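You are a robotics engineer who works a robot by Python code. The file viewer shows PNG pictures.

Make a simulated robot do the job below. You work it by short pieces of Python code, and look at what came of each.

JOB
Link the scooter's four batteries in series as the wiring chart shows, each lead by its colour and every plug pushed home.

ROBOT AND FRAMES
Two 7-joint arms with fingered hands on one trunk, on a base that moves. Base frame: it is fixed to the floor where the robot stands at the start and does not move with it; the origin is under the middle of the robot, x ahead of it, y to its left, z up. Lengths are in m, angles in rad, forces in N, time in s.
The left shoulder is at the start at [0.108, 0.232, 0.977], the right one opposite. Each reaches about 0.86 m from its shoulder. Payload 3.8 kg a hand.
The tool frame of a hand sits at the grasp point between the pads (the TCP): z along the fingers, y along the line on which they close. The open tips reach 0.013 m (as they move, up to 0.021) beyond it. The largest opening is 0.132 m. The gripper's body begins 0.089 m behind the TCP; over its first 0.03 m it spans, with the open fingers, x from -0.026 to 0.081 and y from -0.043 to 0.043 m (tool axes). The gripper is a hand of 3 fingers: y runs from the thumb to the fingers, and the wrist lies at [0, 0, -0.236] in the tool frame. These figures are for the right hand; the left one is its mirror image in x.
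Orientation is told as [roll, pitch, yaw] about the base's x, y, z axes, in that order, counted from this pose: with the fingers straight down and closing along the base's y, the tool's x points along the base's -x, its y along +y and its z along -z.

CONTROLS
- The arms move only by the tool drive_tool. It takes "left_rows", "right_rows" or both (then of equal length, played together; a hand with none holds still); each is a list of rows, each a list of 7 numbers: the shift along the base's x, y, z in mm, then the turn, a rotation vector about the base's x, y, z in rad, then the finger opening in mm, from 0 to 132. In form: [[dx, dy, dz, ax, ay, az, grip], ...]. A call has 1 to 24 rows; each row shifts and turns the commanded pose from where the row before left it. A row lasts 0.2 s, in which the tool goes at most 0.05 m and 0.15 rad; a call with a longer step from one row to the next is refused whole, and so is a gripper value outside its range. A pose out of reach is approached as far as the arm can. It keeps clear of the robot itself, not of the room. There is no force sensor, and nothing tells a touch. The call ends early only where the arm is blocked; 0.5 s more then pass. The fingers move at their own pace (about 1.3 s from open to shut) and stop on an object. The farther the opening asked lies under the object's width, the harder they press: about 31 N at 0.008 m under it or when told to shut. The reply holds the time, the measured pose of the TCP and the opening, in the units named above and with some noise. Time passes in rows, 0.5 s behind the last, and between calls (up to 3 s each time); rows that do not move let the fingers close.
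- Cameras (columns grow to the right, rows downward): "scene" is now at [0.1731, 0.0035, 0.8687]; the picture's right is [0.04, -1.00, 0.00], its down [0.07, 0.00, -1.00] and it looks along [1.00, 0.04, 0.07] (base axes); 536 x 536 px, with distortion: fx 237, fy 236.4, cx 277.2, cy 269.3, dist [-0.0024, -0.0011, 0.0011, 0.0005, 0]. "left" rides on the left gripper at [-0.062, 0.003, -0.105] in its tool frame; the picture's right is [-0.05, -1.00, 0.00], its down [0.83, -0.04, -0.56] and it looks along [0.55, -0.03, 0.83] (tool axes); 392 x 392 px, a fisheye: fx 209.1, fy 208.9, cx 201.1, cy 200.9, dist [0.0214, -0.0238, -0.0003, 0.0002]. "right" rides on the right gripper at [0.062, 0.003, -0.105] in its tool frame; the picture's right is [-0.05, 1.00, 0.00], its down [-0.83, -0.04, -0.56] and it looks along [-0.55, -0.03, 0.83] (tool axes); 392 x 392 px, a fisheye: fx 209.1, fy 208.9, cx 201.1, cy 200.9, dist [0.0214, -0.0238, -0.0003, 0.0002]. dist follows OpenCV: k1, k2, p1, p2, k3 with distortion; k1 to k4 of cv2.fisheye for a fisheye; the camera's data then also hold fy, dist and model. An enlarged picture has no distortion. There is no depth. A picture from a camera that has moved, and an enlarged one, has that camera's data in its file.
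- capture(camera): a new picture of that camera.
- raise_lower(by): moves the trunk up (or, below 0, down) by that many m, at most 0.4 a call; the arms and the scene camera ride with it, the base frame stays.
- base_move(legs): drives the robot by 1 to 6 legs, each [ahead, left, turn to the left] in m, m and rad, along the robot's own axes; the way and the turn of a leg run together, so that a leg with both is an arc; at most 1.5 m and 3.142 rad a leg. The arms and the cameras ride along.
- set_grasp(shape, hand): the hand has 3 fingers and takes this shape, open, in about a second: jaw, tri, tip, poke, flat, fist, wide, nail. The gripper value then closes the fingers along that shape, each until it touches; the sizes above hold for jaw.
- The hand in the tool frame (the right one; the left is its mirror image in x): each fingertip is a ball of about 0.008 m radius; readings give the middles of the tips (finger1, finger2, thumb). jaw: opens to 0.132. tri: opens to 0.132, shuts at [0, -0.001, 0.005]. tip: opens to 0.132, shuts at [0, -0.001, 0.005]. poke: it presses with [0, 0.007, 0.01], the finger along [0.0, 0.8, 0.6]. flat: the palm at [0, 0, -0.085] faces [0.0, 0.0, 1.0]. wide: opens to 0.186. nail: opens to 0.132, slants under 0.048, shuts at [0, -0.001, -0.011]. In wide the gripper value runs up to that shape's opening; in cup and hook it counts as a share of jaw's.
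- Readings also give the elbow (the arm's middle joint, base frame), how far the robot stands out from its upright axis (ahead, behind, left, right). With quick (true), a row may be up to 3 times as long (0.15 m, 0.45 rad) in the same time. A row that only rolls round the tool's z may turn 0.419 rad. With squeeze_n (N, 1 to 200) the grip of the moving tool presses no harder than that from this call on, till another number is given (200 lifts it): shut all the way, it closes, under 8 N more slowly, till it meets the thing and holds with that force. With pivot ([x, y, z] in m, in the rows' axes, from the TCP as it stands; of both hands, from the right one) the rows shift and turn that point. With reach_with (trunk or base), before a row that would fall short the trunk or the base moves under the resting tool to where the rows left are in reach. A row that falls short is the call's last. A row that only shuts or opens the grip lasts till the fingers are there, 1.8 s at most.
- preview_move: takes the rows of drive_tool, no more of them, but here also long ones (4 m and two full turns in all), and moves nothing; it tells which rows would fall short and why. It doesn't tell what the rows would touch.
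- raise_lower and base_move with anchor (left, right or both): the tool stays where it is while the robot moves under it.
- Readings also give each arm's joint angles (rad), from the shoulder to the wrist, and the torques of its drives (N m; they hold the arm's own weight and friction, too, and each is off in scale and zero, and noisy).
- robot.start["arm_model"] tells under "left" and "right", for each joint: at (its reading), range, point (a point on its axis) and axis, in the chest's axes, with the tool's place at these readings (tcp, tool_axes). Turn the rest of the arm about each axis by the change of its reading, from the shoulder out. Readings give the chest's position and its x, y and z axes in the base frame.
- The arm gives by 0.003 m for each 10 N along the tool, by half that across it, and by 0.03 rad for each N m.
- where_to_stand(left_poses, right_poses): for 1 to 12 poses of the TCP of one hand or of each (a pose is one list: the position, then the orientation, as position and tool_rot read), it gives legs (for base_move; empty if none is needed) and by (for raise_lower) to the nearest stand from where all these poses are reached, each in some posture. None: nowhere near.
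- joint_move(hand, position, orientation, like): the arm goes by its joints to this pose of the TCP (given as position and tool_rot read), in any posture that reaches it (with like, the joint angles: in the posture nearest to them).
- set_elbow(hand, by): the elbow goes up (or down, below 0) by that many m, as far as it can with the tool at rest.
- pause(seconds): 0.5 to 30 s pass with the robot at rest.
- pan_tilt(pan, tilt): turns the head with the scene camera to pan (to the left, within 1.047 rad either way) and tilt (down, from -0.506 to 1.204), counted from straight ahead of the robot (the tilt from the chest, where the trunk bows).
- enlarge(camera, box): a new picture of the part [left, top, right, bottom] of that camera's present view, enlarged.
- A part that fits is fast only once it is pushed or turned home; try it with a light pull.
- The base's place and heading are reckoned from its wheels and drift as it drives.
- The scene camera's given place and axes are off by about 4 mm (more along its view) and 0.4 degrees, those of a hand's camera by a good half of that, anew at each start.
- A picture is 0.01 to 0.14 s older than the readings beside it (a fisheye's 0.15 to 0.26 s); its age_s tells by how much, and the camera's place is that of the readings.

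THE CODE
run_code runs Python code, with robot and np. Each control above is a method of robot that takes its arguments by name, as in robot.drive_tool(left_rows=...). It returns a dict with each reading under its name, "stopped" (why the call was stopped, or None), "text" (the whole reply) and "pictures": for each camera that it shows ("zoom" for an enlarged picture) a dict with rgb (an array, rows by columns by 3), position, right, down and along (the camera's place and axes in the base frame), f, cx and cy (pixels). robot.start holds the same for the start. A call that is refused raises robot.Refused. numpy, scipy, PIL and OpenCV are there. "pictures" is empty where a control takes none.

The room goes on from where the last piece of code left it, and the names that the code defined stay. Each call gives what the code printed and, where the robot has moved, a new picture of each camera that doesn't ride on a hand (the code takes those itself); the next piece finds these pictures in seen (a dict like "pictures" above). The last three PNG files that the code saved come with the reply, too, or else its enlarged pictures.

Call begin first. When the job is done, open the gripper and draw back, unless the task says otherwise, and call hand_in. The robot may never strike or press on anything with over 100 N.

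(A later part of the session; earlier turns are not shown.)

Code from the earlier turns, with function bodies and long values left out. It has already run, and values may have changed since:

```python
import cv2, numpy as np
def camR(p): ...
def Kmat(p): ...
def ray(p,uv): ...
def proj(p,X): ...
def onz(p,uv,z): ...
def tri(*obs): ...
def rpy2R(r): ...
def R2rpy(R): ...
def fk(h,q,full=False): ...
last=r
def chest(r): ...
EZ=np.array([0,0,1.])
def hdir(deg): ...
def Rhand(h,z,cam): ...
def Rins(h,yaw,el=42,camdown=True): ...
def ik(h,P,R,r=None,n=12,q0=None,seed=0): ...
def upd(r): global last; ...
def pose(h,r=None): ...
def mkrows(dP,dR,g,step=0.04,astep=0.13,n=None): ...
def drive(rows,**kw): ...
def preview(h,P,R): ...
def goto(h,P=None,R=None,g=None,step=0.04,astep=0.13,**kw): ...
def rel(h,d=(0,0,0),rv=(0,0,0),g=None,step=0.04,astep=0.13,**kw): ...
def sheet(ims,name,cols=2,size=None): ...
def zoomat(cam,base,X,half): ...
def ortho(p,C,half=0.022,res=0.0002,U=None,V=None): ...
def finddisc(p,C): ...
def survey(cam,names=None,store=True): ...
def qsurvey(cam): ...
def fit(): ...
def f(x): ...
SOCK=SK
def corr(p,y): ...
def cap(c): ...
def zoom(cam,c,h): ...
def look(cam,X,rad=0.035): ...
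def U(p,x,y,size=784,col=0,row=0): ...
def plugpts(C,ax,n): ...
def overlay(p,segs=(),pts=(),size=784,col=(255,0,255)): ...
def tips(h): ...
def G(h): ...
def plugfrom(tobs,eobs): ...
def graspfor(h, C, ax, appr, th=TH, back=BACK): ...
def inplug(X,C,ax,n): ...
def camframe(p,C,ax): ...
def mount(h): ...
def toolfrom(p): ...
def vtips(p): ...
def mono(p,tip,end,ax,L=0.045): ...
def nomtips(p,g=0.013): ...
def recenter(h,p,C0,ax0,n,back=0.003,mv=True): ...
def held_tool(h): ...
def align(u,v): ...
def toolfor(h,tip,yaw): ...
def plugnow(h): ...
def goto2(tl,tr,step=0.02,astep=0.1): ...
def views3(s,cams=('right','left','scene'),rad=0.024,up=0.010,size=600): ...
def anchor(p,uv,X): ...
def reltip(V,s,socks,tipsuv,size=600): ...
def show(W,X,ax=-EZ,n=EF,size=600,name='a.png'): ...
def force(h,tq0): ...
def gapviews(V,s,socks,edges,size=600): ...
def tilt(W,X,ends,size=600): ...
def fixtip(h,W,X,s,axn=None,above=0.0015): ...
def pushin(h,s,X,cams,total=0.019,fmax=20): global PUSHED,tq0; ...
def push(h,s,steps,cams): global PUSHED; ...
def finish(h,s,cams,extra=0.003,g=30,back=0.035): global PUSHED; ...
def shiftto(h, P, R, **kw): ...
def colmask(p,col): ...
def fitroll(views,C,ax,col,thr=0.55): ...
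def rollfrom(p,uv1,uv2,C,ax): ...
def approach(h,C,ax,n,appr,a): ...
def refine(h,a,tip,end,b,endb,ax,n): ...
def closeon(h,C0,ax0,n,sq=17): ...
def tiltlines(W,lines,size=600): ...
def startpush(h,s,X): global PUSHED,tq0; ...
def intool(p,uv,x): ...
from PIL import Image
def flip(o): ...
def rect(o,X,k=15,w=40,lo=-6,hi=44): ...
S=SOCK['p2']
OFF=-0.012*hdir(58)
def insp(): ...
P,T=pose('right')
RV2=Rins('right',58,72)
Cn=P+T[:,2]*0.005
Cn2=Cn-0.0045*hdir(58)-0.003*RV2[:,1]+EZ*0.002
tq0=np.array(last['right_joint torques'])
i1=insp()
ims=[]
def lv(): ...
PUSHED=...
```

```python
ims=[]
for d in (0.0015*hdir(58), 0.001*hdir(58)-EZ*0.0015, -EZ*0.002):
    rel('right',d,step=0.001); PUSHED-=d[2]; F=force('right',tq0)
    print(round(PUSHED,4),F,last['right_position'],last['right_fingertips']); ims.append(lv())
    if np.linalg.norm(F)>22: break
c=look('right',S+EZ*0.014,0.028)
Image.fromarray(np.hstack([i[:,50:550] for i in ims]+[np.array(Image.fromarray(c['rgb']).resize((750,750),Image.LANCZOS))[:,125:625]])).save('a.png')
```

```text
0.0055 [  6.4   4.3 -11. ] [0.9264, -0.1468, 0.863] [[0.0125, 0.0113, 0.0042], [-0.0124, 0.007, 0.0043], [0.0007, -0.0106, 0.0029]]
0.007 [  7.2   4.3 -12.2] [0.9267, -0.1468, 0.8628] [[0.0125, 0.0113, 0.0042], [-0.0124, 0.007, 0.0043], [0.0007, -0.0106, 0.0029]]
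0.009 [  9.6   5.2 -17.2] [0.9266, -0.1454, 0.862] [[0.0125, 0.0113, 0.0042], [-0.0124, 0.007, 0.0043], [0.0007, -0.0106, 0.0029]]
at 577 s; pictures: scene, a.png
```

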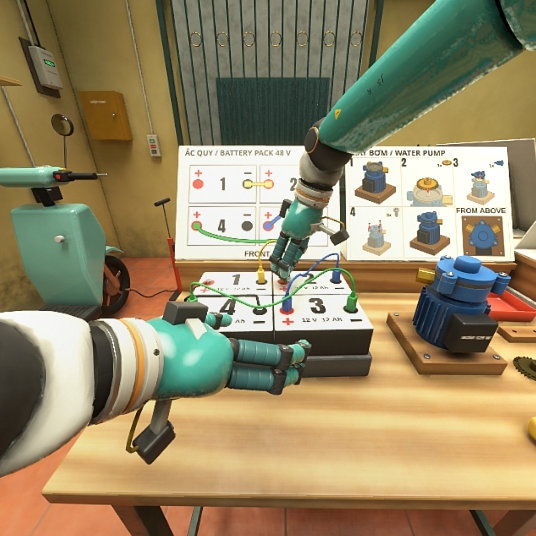

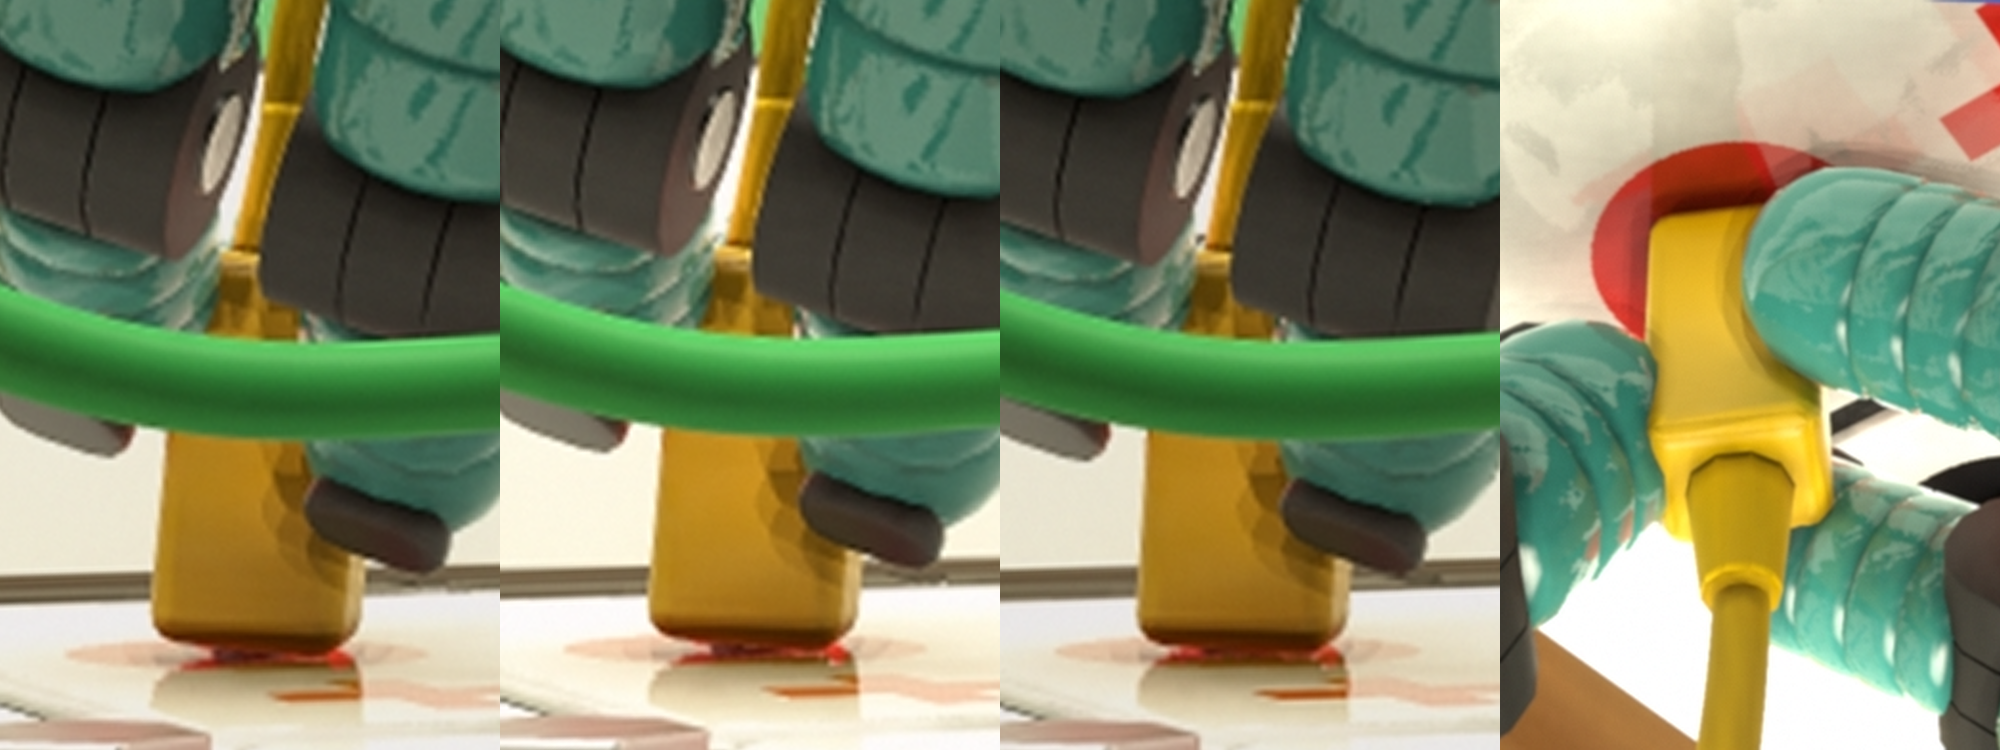

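```python
ims=[]
for k in range(2):
    P,T=pose('right'); piv=np.array([0,0,-0.026])+0.0016*hdir(58)
    th=np.radians(1.6)*hdir(148)
    rows=[[0,0,0,*(th/2).tolist(),0]]*2+[[0,0,0,0,0,0,0]]
    upd(robot.drive_tool(right_rows=rows,pivot=piv.tolist()))
    F=force('right',tq0); print(F,last['right_position'],last['right_fingertips'],np.round(last['right_joint angles'],2)); ims.append(lv())
    if np.linalg.norm(F)>28: break
c=look('right',S+EZ*0.014,0.028)
Image.fromarray(np.hstack([i[:,50:550] for i in ims]+[np.array(Image.fromarray(c['rgb']).resize((750,750),Image.LANCZOS))[:,125:625]])).save('a.png')
```

```text
[  6.8   4.2 -14.6] [0.9266, -0.1445, 0.8626] [[0.0125, 0.0113, 0.0042], [-0.0124, 0.007, 0.0043], [0.0007, -0.0106, 0.0029]] [ 1.74  0.26 -2.17  0.63 -0.59  0.89  0.97]
[  7.6   4.4 -13.5] [0.928, -0.1446, 0.8618] [[0.0125, 0.0113, 0.0042], [-0.0124, 0.007, 0.0043], [0.0007, -0.0106, 0.0029]] [ 1.72  0.22 -2.17  0.53 -0.58  0.96  0.96]
at 578 s; pictures: scene, a.png
```

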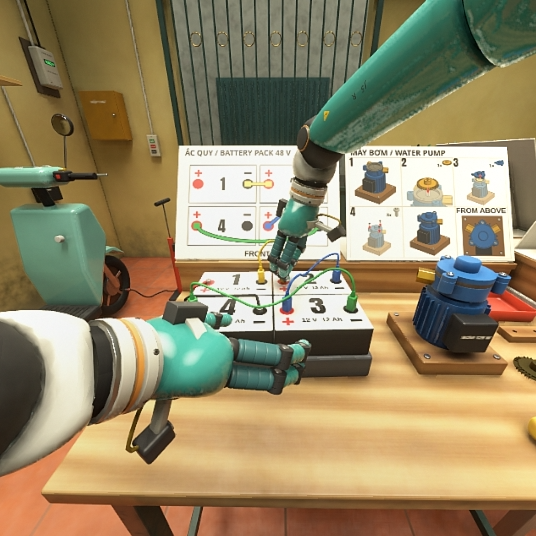

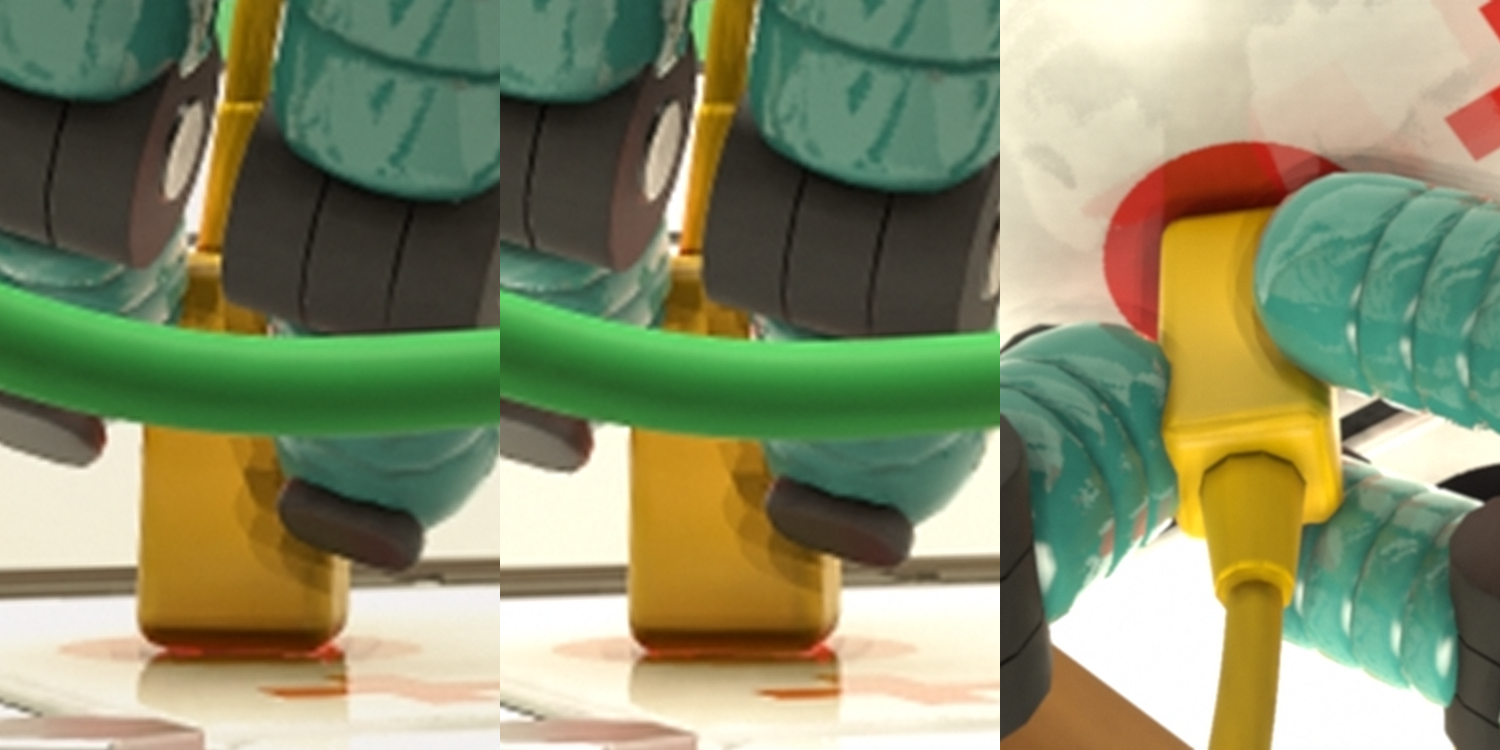

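```python
ims=[]
for d in (0.0015,0.0015):
    rel('right',[0,0,-d],step=0.001); PUSHED+=d; F=force('right',tq0)
    print(round(PUSHED,4),F,last['right_position'],last['right_fingertips'],np.round(last['right_joint angles'],2)); ims.append(lv())
    if np.linalg.norm(F)>24: break
c=look('right',S+EZ*0.014,0.028)
Image.fromarray(np.hstack([i[:,50:550] for i in ims]+[np.array(Image.fromarray(c['rgb']).resize((750,750),Image.LANCZOS))[:,125:625]])).save('a.png')
```

```text
0.0105 [  8.8   4.5 -16.5] [0.9283, -0.1446, 0.8614] [[0.0118, 0.0118, 0.0036], [-0.0124, 0.007, 0.0043], [-0.0001, -0.0088, 0.0031]] [ 1.72  0.21 -2.17  0.51 -0.58  0.97  0.95]
0.012 [  8.6   4.2 -19.1] [0.9277, -0.1454, 0.8616] [[0.0122, 0.0114, 0.0047], [-0.0124, 0.007, 0.0043], [-0.0001, -0.0088, 0.0031]] [ 1.72  0.21 -2.17  0.52 -0.58  0.96  0.95]
at 580 s; pictures: scene, a.png
```

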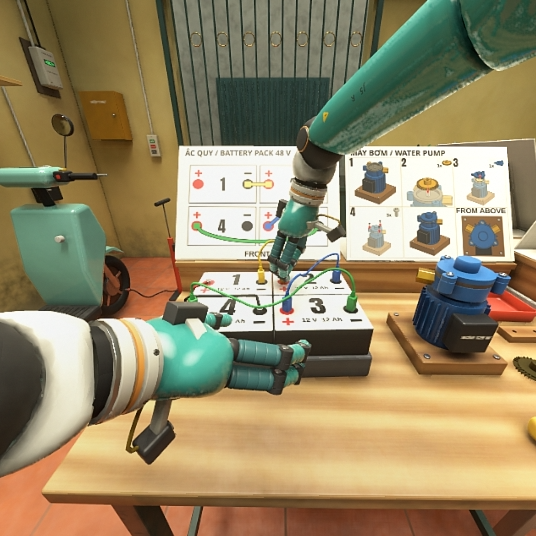

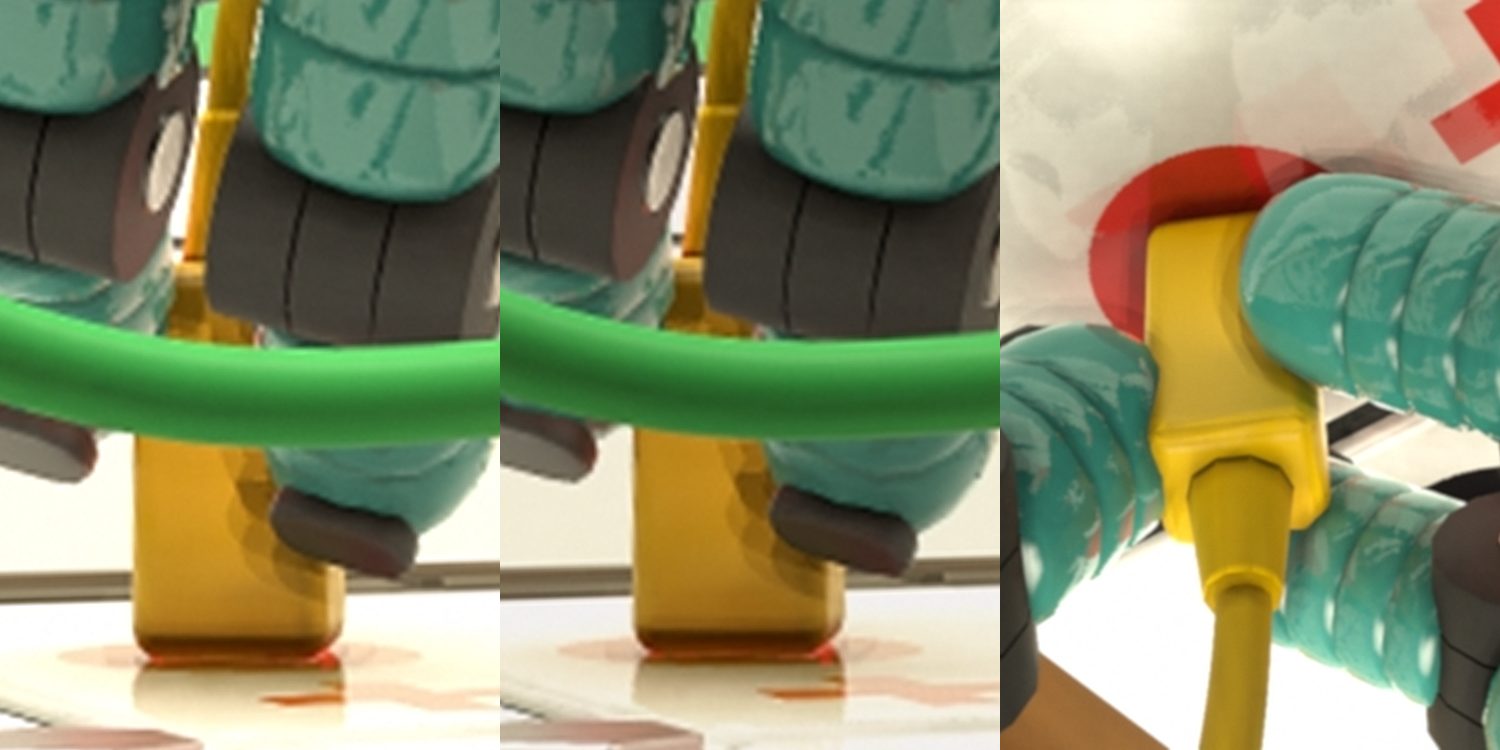

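```python
ims=[]
for d,sq in ((EZ*0.003-0.0006*hdir(40),14),(EZ*0.003-0.0008*hdir(40),8),(EZ*0.0015-0.0008*hdir(40),4)):
    rel('right',d,step=0.001,squeeze_n=sq); print(sq,force('right',tq0),last['right_position'])
ims.append(lv())
rel('right',g=30); upd(robot.pause(seconds=1)); print(force('right',tq0),last['right_position'])
ims.append(lv())
c=look('right',S+EZ*0.014,0.028)
Image.fromarray(np.hstack([i[:,50:550] for i in ims]+[np.array(Image.fromarray(c['rgb']).resize((750,750),Image.LANCZOS))[:,125:625]])).save('a.png')
```

```text
14 [  5.5   3.3 -11.8] [0.9276, -0.1452, 0.862]
8 [ 2.3  1.7 -5.3] [0.9278, -0.1454, 0.8612]
4 [ 0.9  1.5 -3.8] [0.9274, -0.1453, 0.8617]
[ 2.2  1.2 -2.9] [0.9267, -0.1443, 0.8611]
at 585 s; pictures: scene, a.png
```

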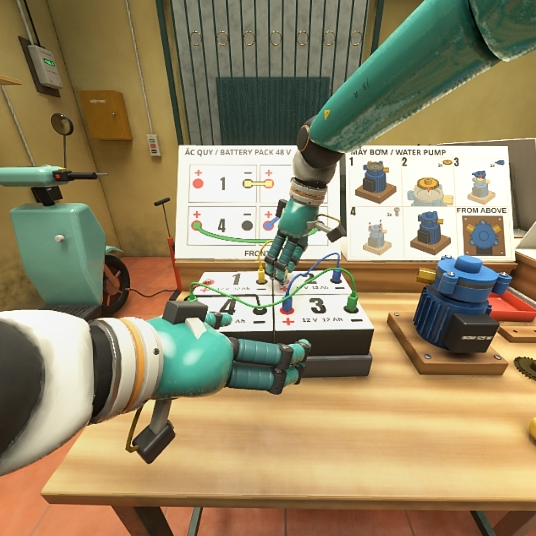

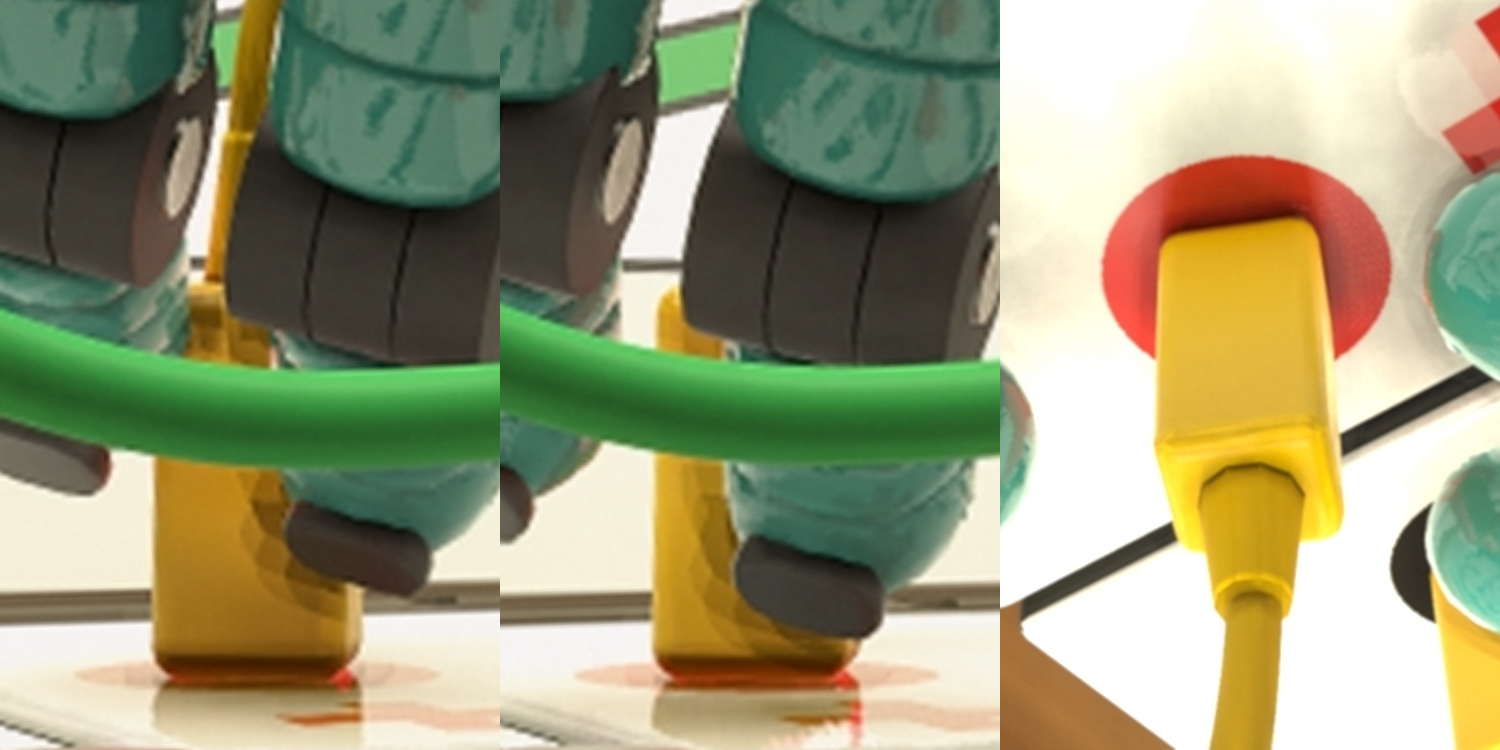

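```python
P,T=pose('right')
goto('right',S+OFF+EZ*0.04,Rins('right',58,76),step=0.005,g=36,squeeze_n=200)
goto('right',S+OFF+EZ*0.14,Rins('right',58,76),step=0.012)
goto('right',[0.84,-0.21,1.03],Rins('right',58,70),step=0.025)
def meas():
    ims=[]
    for s in ('m1','p2','p3','m2'):
        o=look('left',SOCK[s]+EZ*0.017,0.03)
        ims.append(rect(o,SOCK[s])[:,60:540] if o is not None else np.zeros((750,480,3),np.uint8))
    return np.hstack(ims)
rel('left',g=132)
m1_=meas()
upd(robot.pause(seconds=30)); upd(robot.pause(seconds=30))
m2_=meas()
Image.fromarray(np.vstack([m1_,m2_])).save('a.png')
```

```text
right at [ 0.9188 -0.1505  0.8791] err mm [ 0.3  0.7 -1.2] deg [0.1 0.1 0.1] q [ 1.8   0.3  -2.18  0.72 -0.6   0.91  1.01] open 0.037
right at [ 0.9174 -0.1515  0.9807] err mm [-1.1 -0.3  0.4] deg [-0.4 -0.   0. ] q [ 1.98  0.39 -2.15  0.81 -0.59  1.03  1.06] open 0.037
right at [ 0.8389 -0.2089  1.029 ] err mm [-1.1  1.1 -1. ] deg [ 0.1 -0.1 -0. ] q [ 2.22  0.8  -2.24  1.5  -0.65  0.73  1.14] open 0.037
at 651 s; pictures: scene, a.png
```

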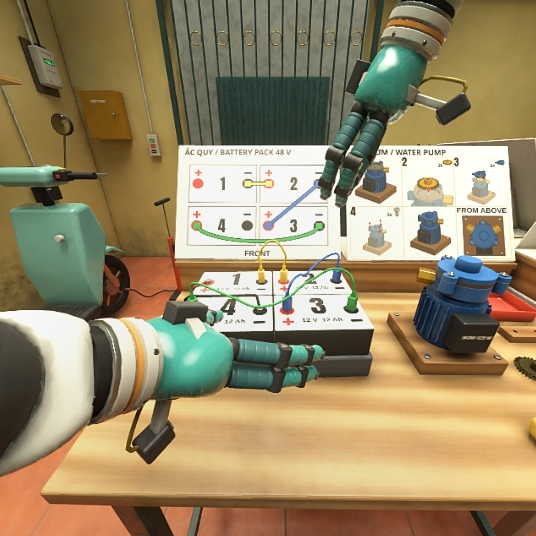

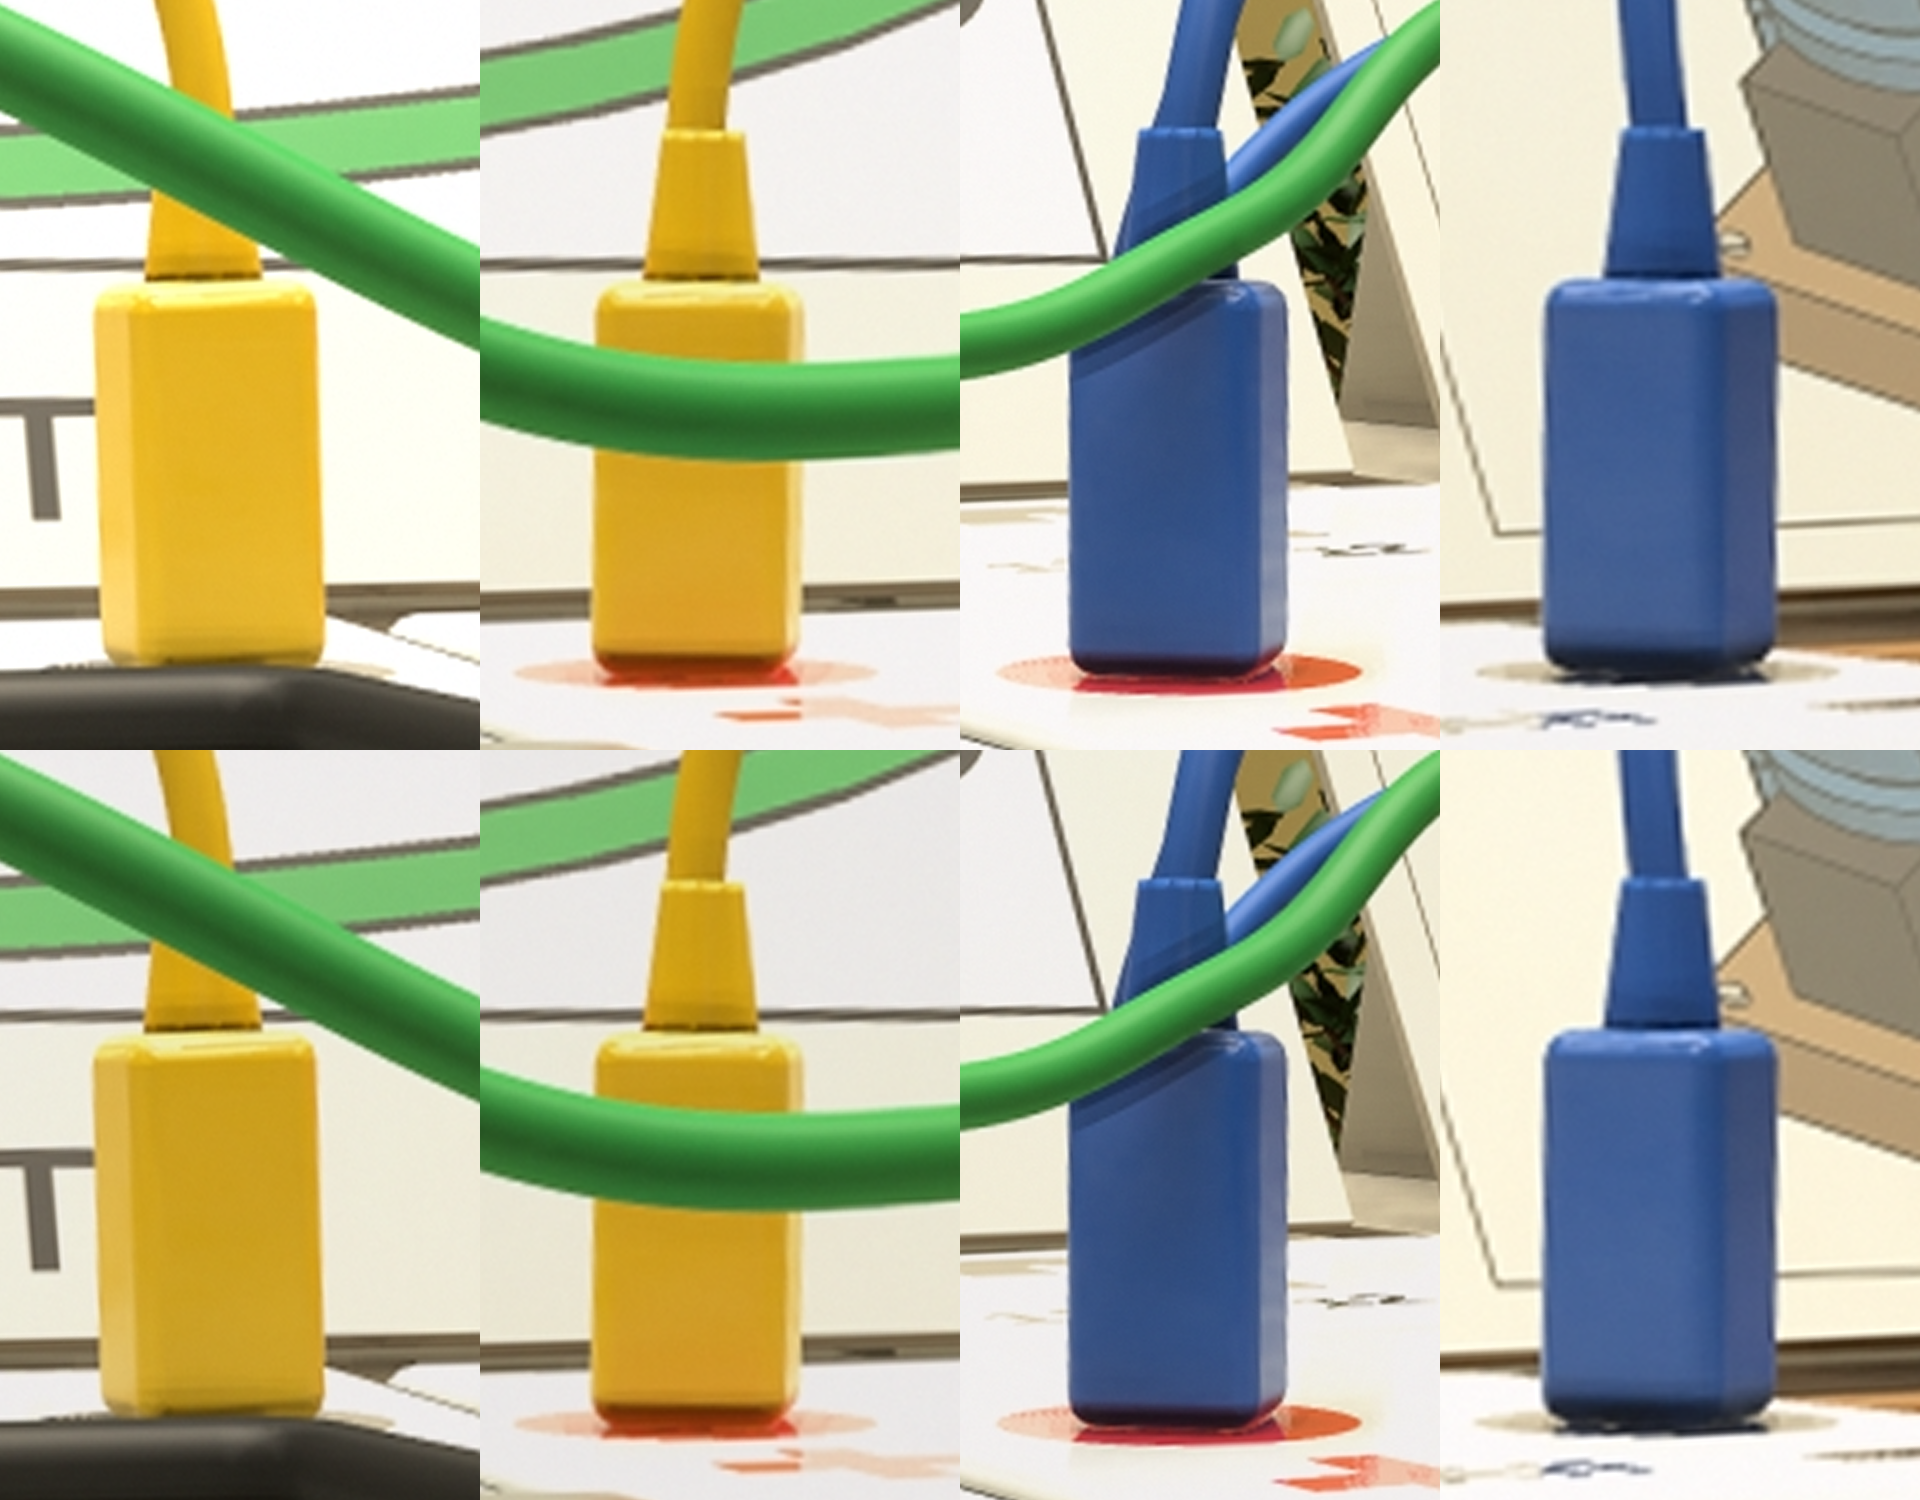

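```python
ims=[]
for s in ('p3','m3'):
    o=look('left',SOCK[s]+EZ*0.017,0.03); ims.append(rect(o,SOCK[s])[:,60:540] if o is not None else np.zeros((750,480,3),np.uint8))
rel('left',g=60)
goto('left',[0.73,-0.01,0.875],Rins('left',-25,30),step=0.015,astep=0.06)
upd(robot.pause(seconds=0.7))
o=look('left',SOCK['p4']+EZ*0.017,0.03); ims.append(rect(o,SOCK['p4'])[:,60:540] if o is not None else np.zeros((750,480,3),np.uint8))
Image.fromarray(np.hstack(ims)).save('a.png')
```

```text
left at [ 0.7287 -0.0111  0.875 ] err mm [-1.3 -1.1  0. ] deg [-0.1  0.1 -0.3] q [ 0.43  0.86 -0.91  2.33 -0.06 -1.02 -0.56] open 0.0601
at 655 s; pictures: scene, a.png
```

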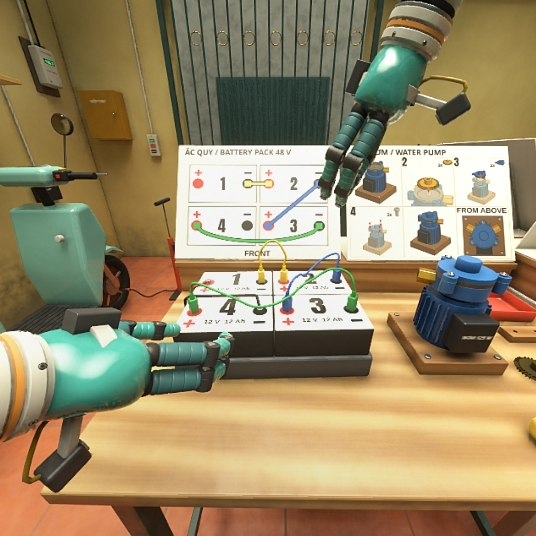

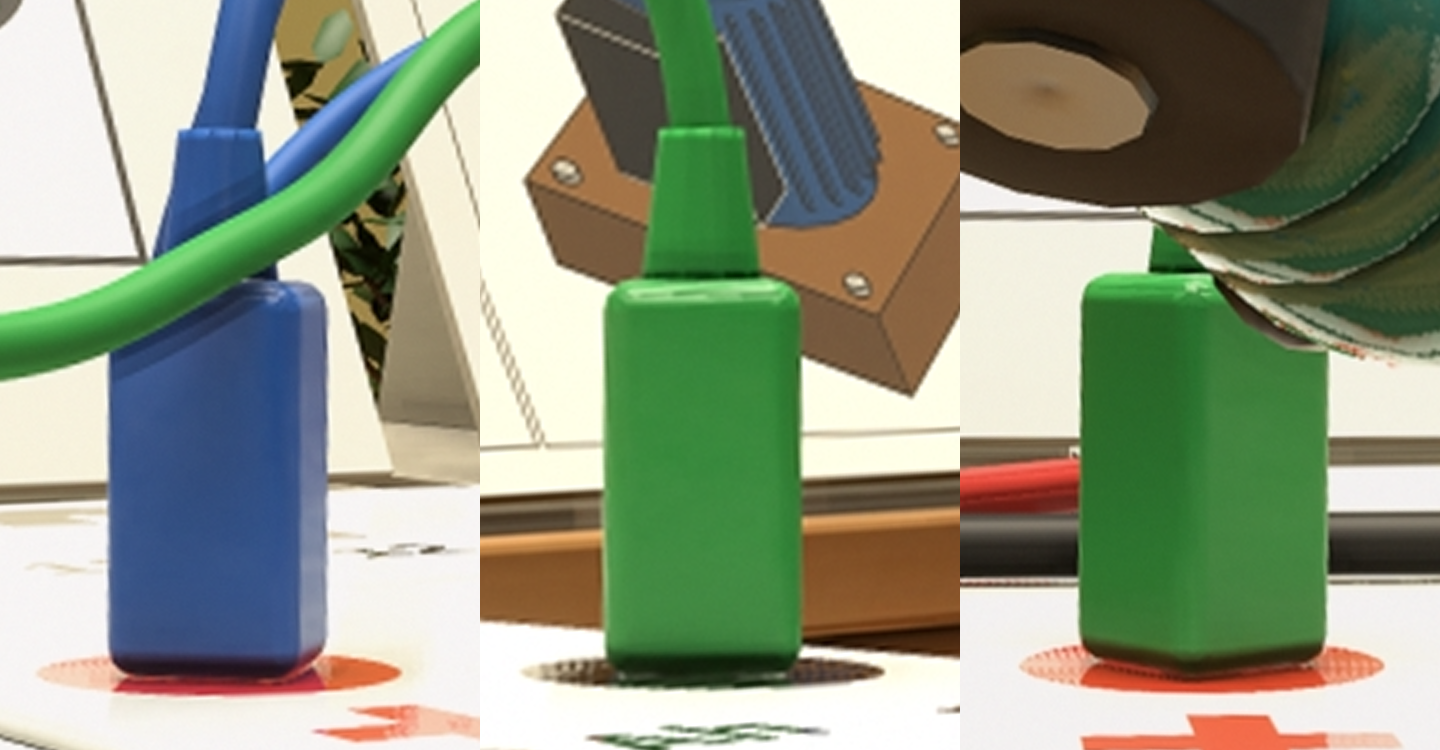

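```python
goto('left',[0.72,0.06,0.95],Rins('left',-42,30),step=0.02,astep=0.08)
goto('left',[0.71,0.16,1.01],Rins('left',-48,35),step=0.025,astep=0.08)
goto('right',[0.70,-0.30,1.06],Rins('right',55,45),step=0.025,astep=0.08)
rel('left',g=132,squeeze_n=200); rel('right',g=132,squeeze_n=200)
upd(robot.pause(seconds=2))
now=cap('scene')
z=robot.enlarge(camera='scene',box=[160,140,390,370])['pictures']['zoom']['rgb']
st=robot.start['pictures']['scene']['rgb']
Image.fromarray(np.hstack([np.array(Image.fromarray(i).resize((900,900),Image.LANCZOS)) for i in (st,z)])).save('a.png')
r=robot.pan_tilt(pan=-0.5,tilt=0.45); upd(r)
print(last['left_position'],last['right_position'],last['left_opening'],last['right_opening'])
```

```text
left at [0.7204 0.0611 0.948 ] err mm [ 0.4  1.1 -2. ] deg [0.2 0.1 0.4] q [ 0.52  1.44 -0.83  2.42  0.39 -0.48 -0.65] open 0.0601
left at [0.7091 0.1591 1.0122] err mm [-0.9 -0.9  2.2] deg [ 0.1 -0.4  0.2] q [-0.17  1.43  0.2   2.3   1.68 -0.66 -1.88] open 0.0601
right at [ 0.6988 -0.3013  1.0589] err mm [-1.2 -1.3 -1.1] deg [-0.   0.   0.4] q [ 2.3   1.68 -2.27  2.27 -1.13  0.42  1.27] open 0.037
[0.71, 0.1606, 1.0115] [0.6995, -0.3004, 1.0575] 0.131 0.1309
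at 670 s; pictures: scene, a.png
```

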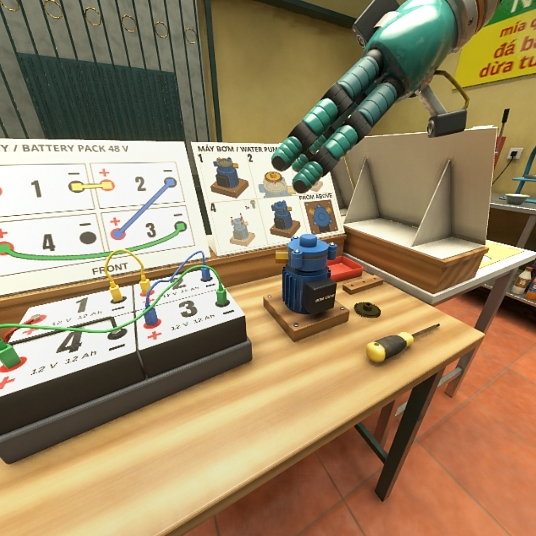

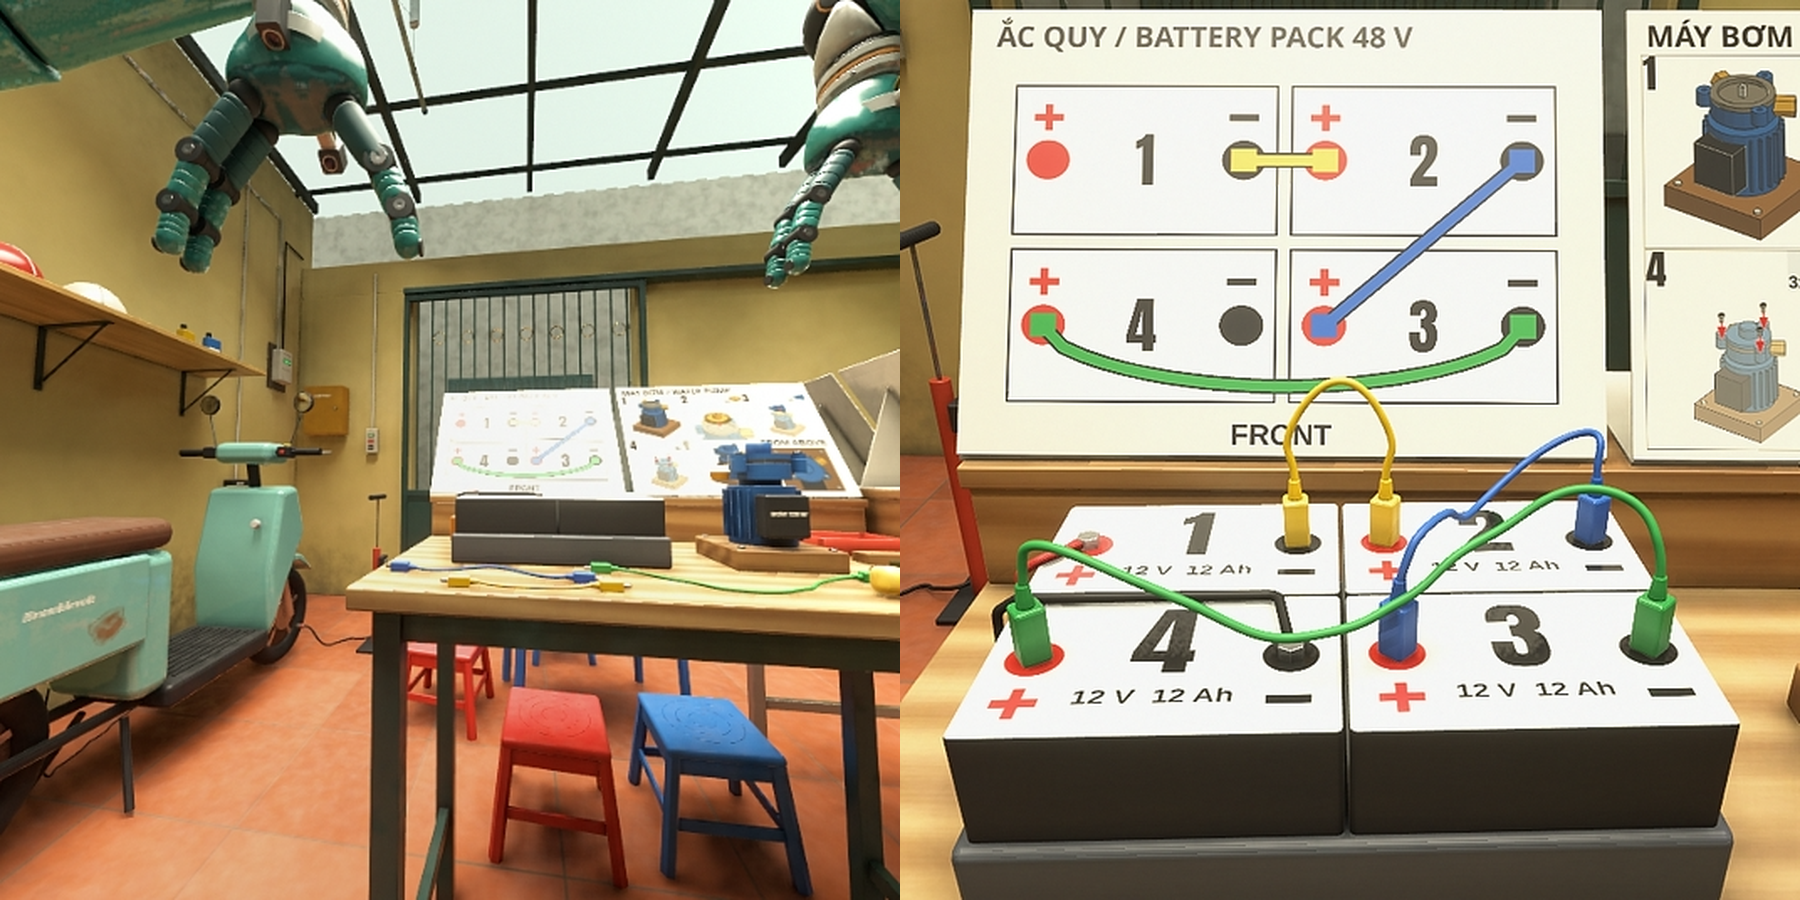

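Request:
hand_in()

```text
Handed in.
```

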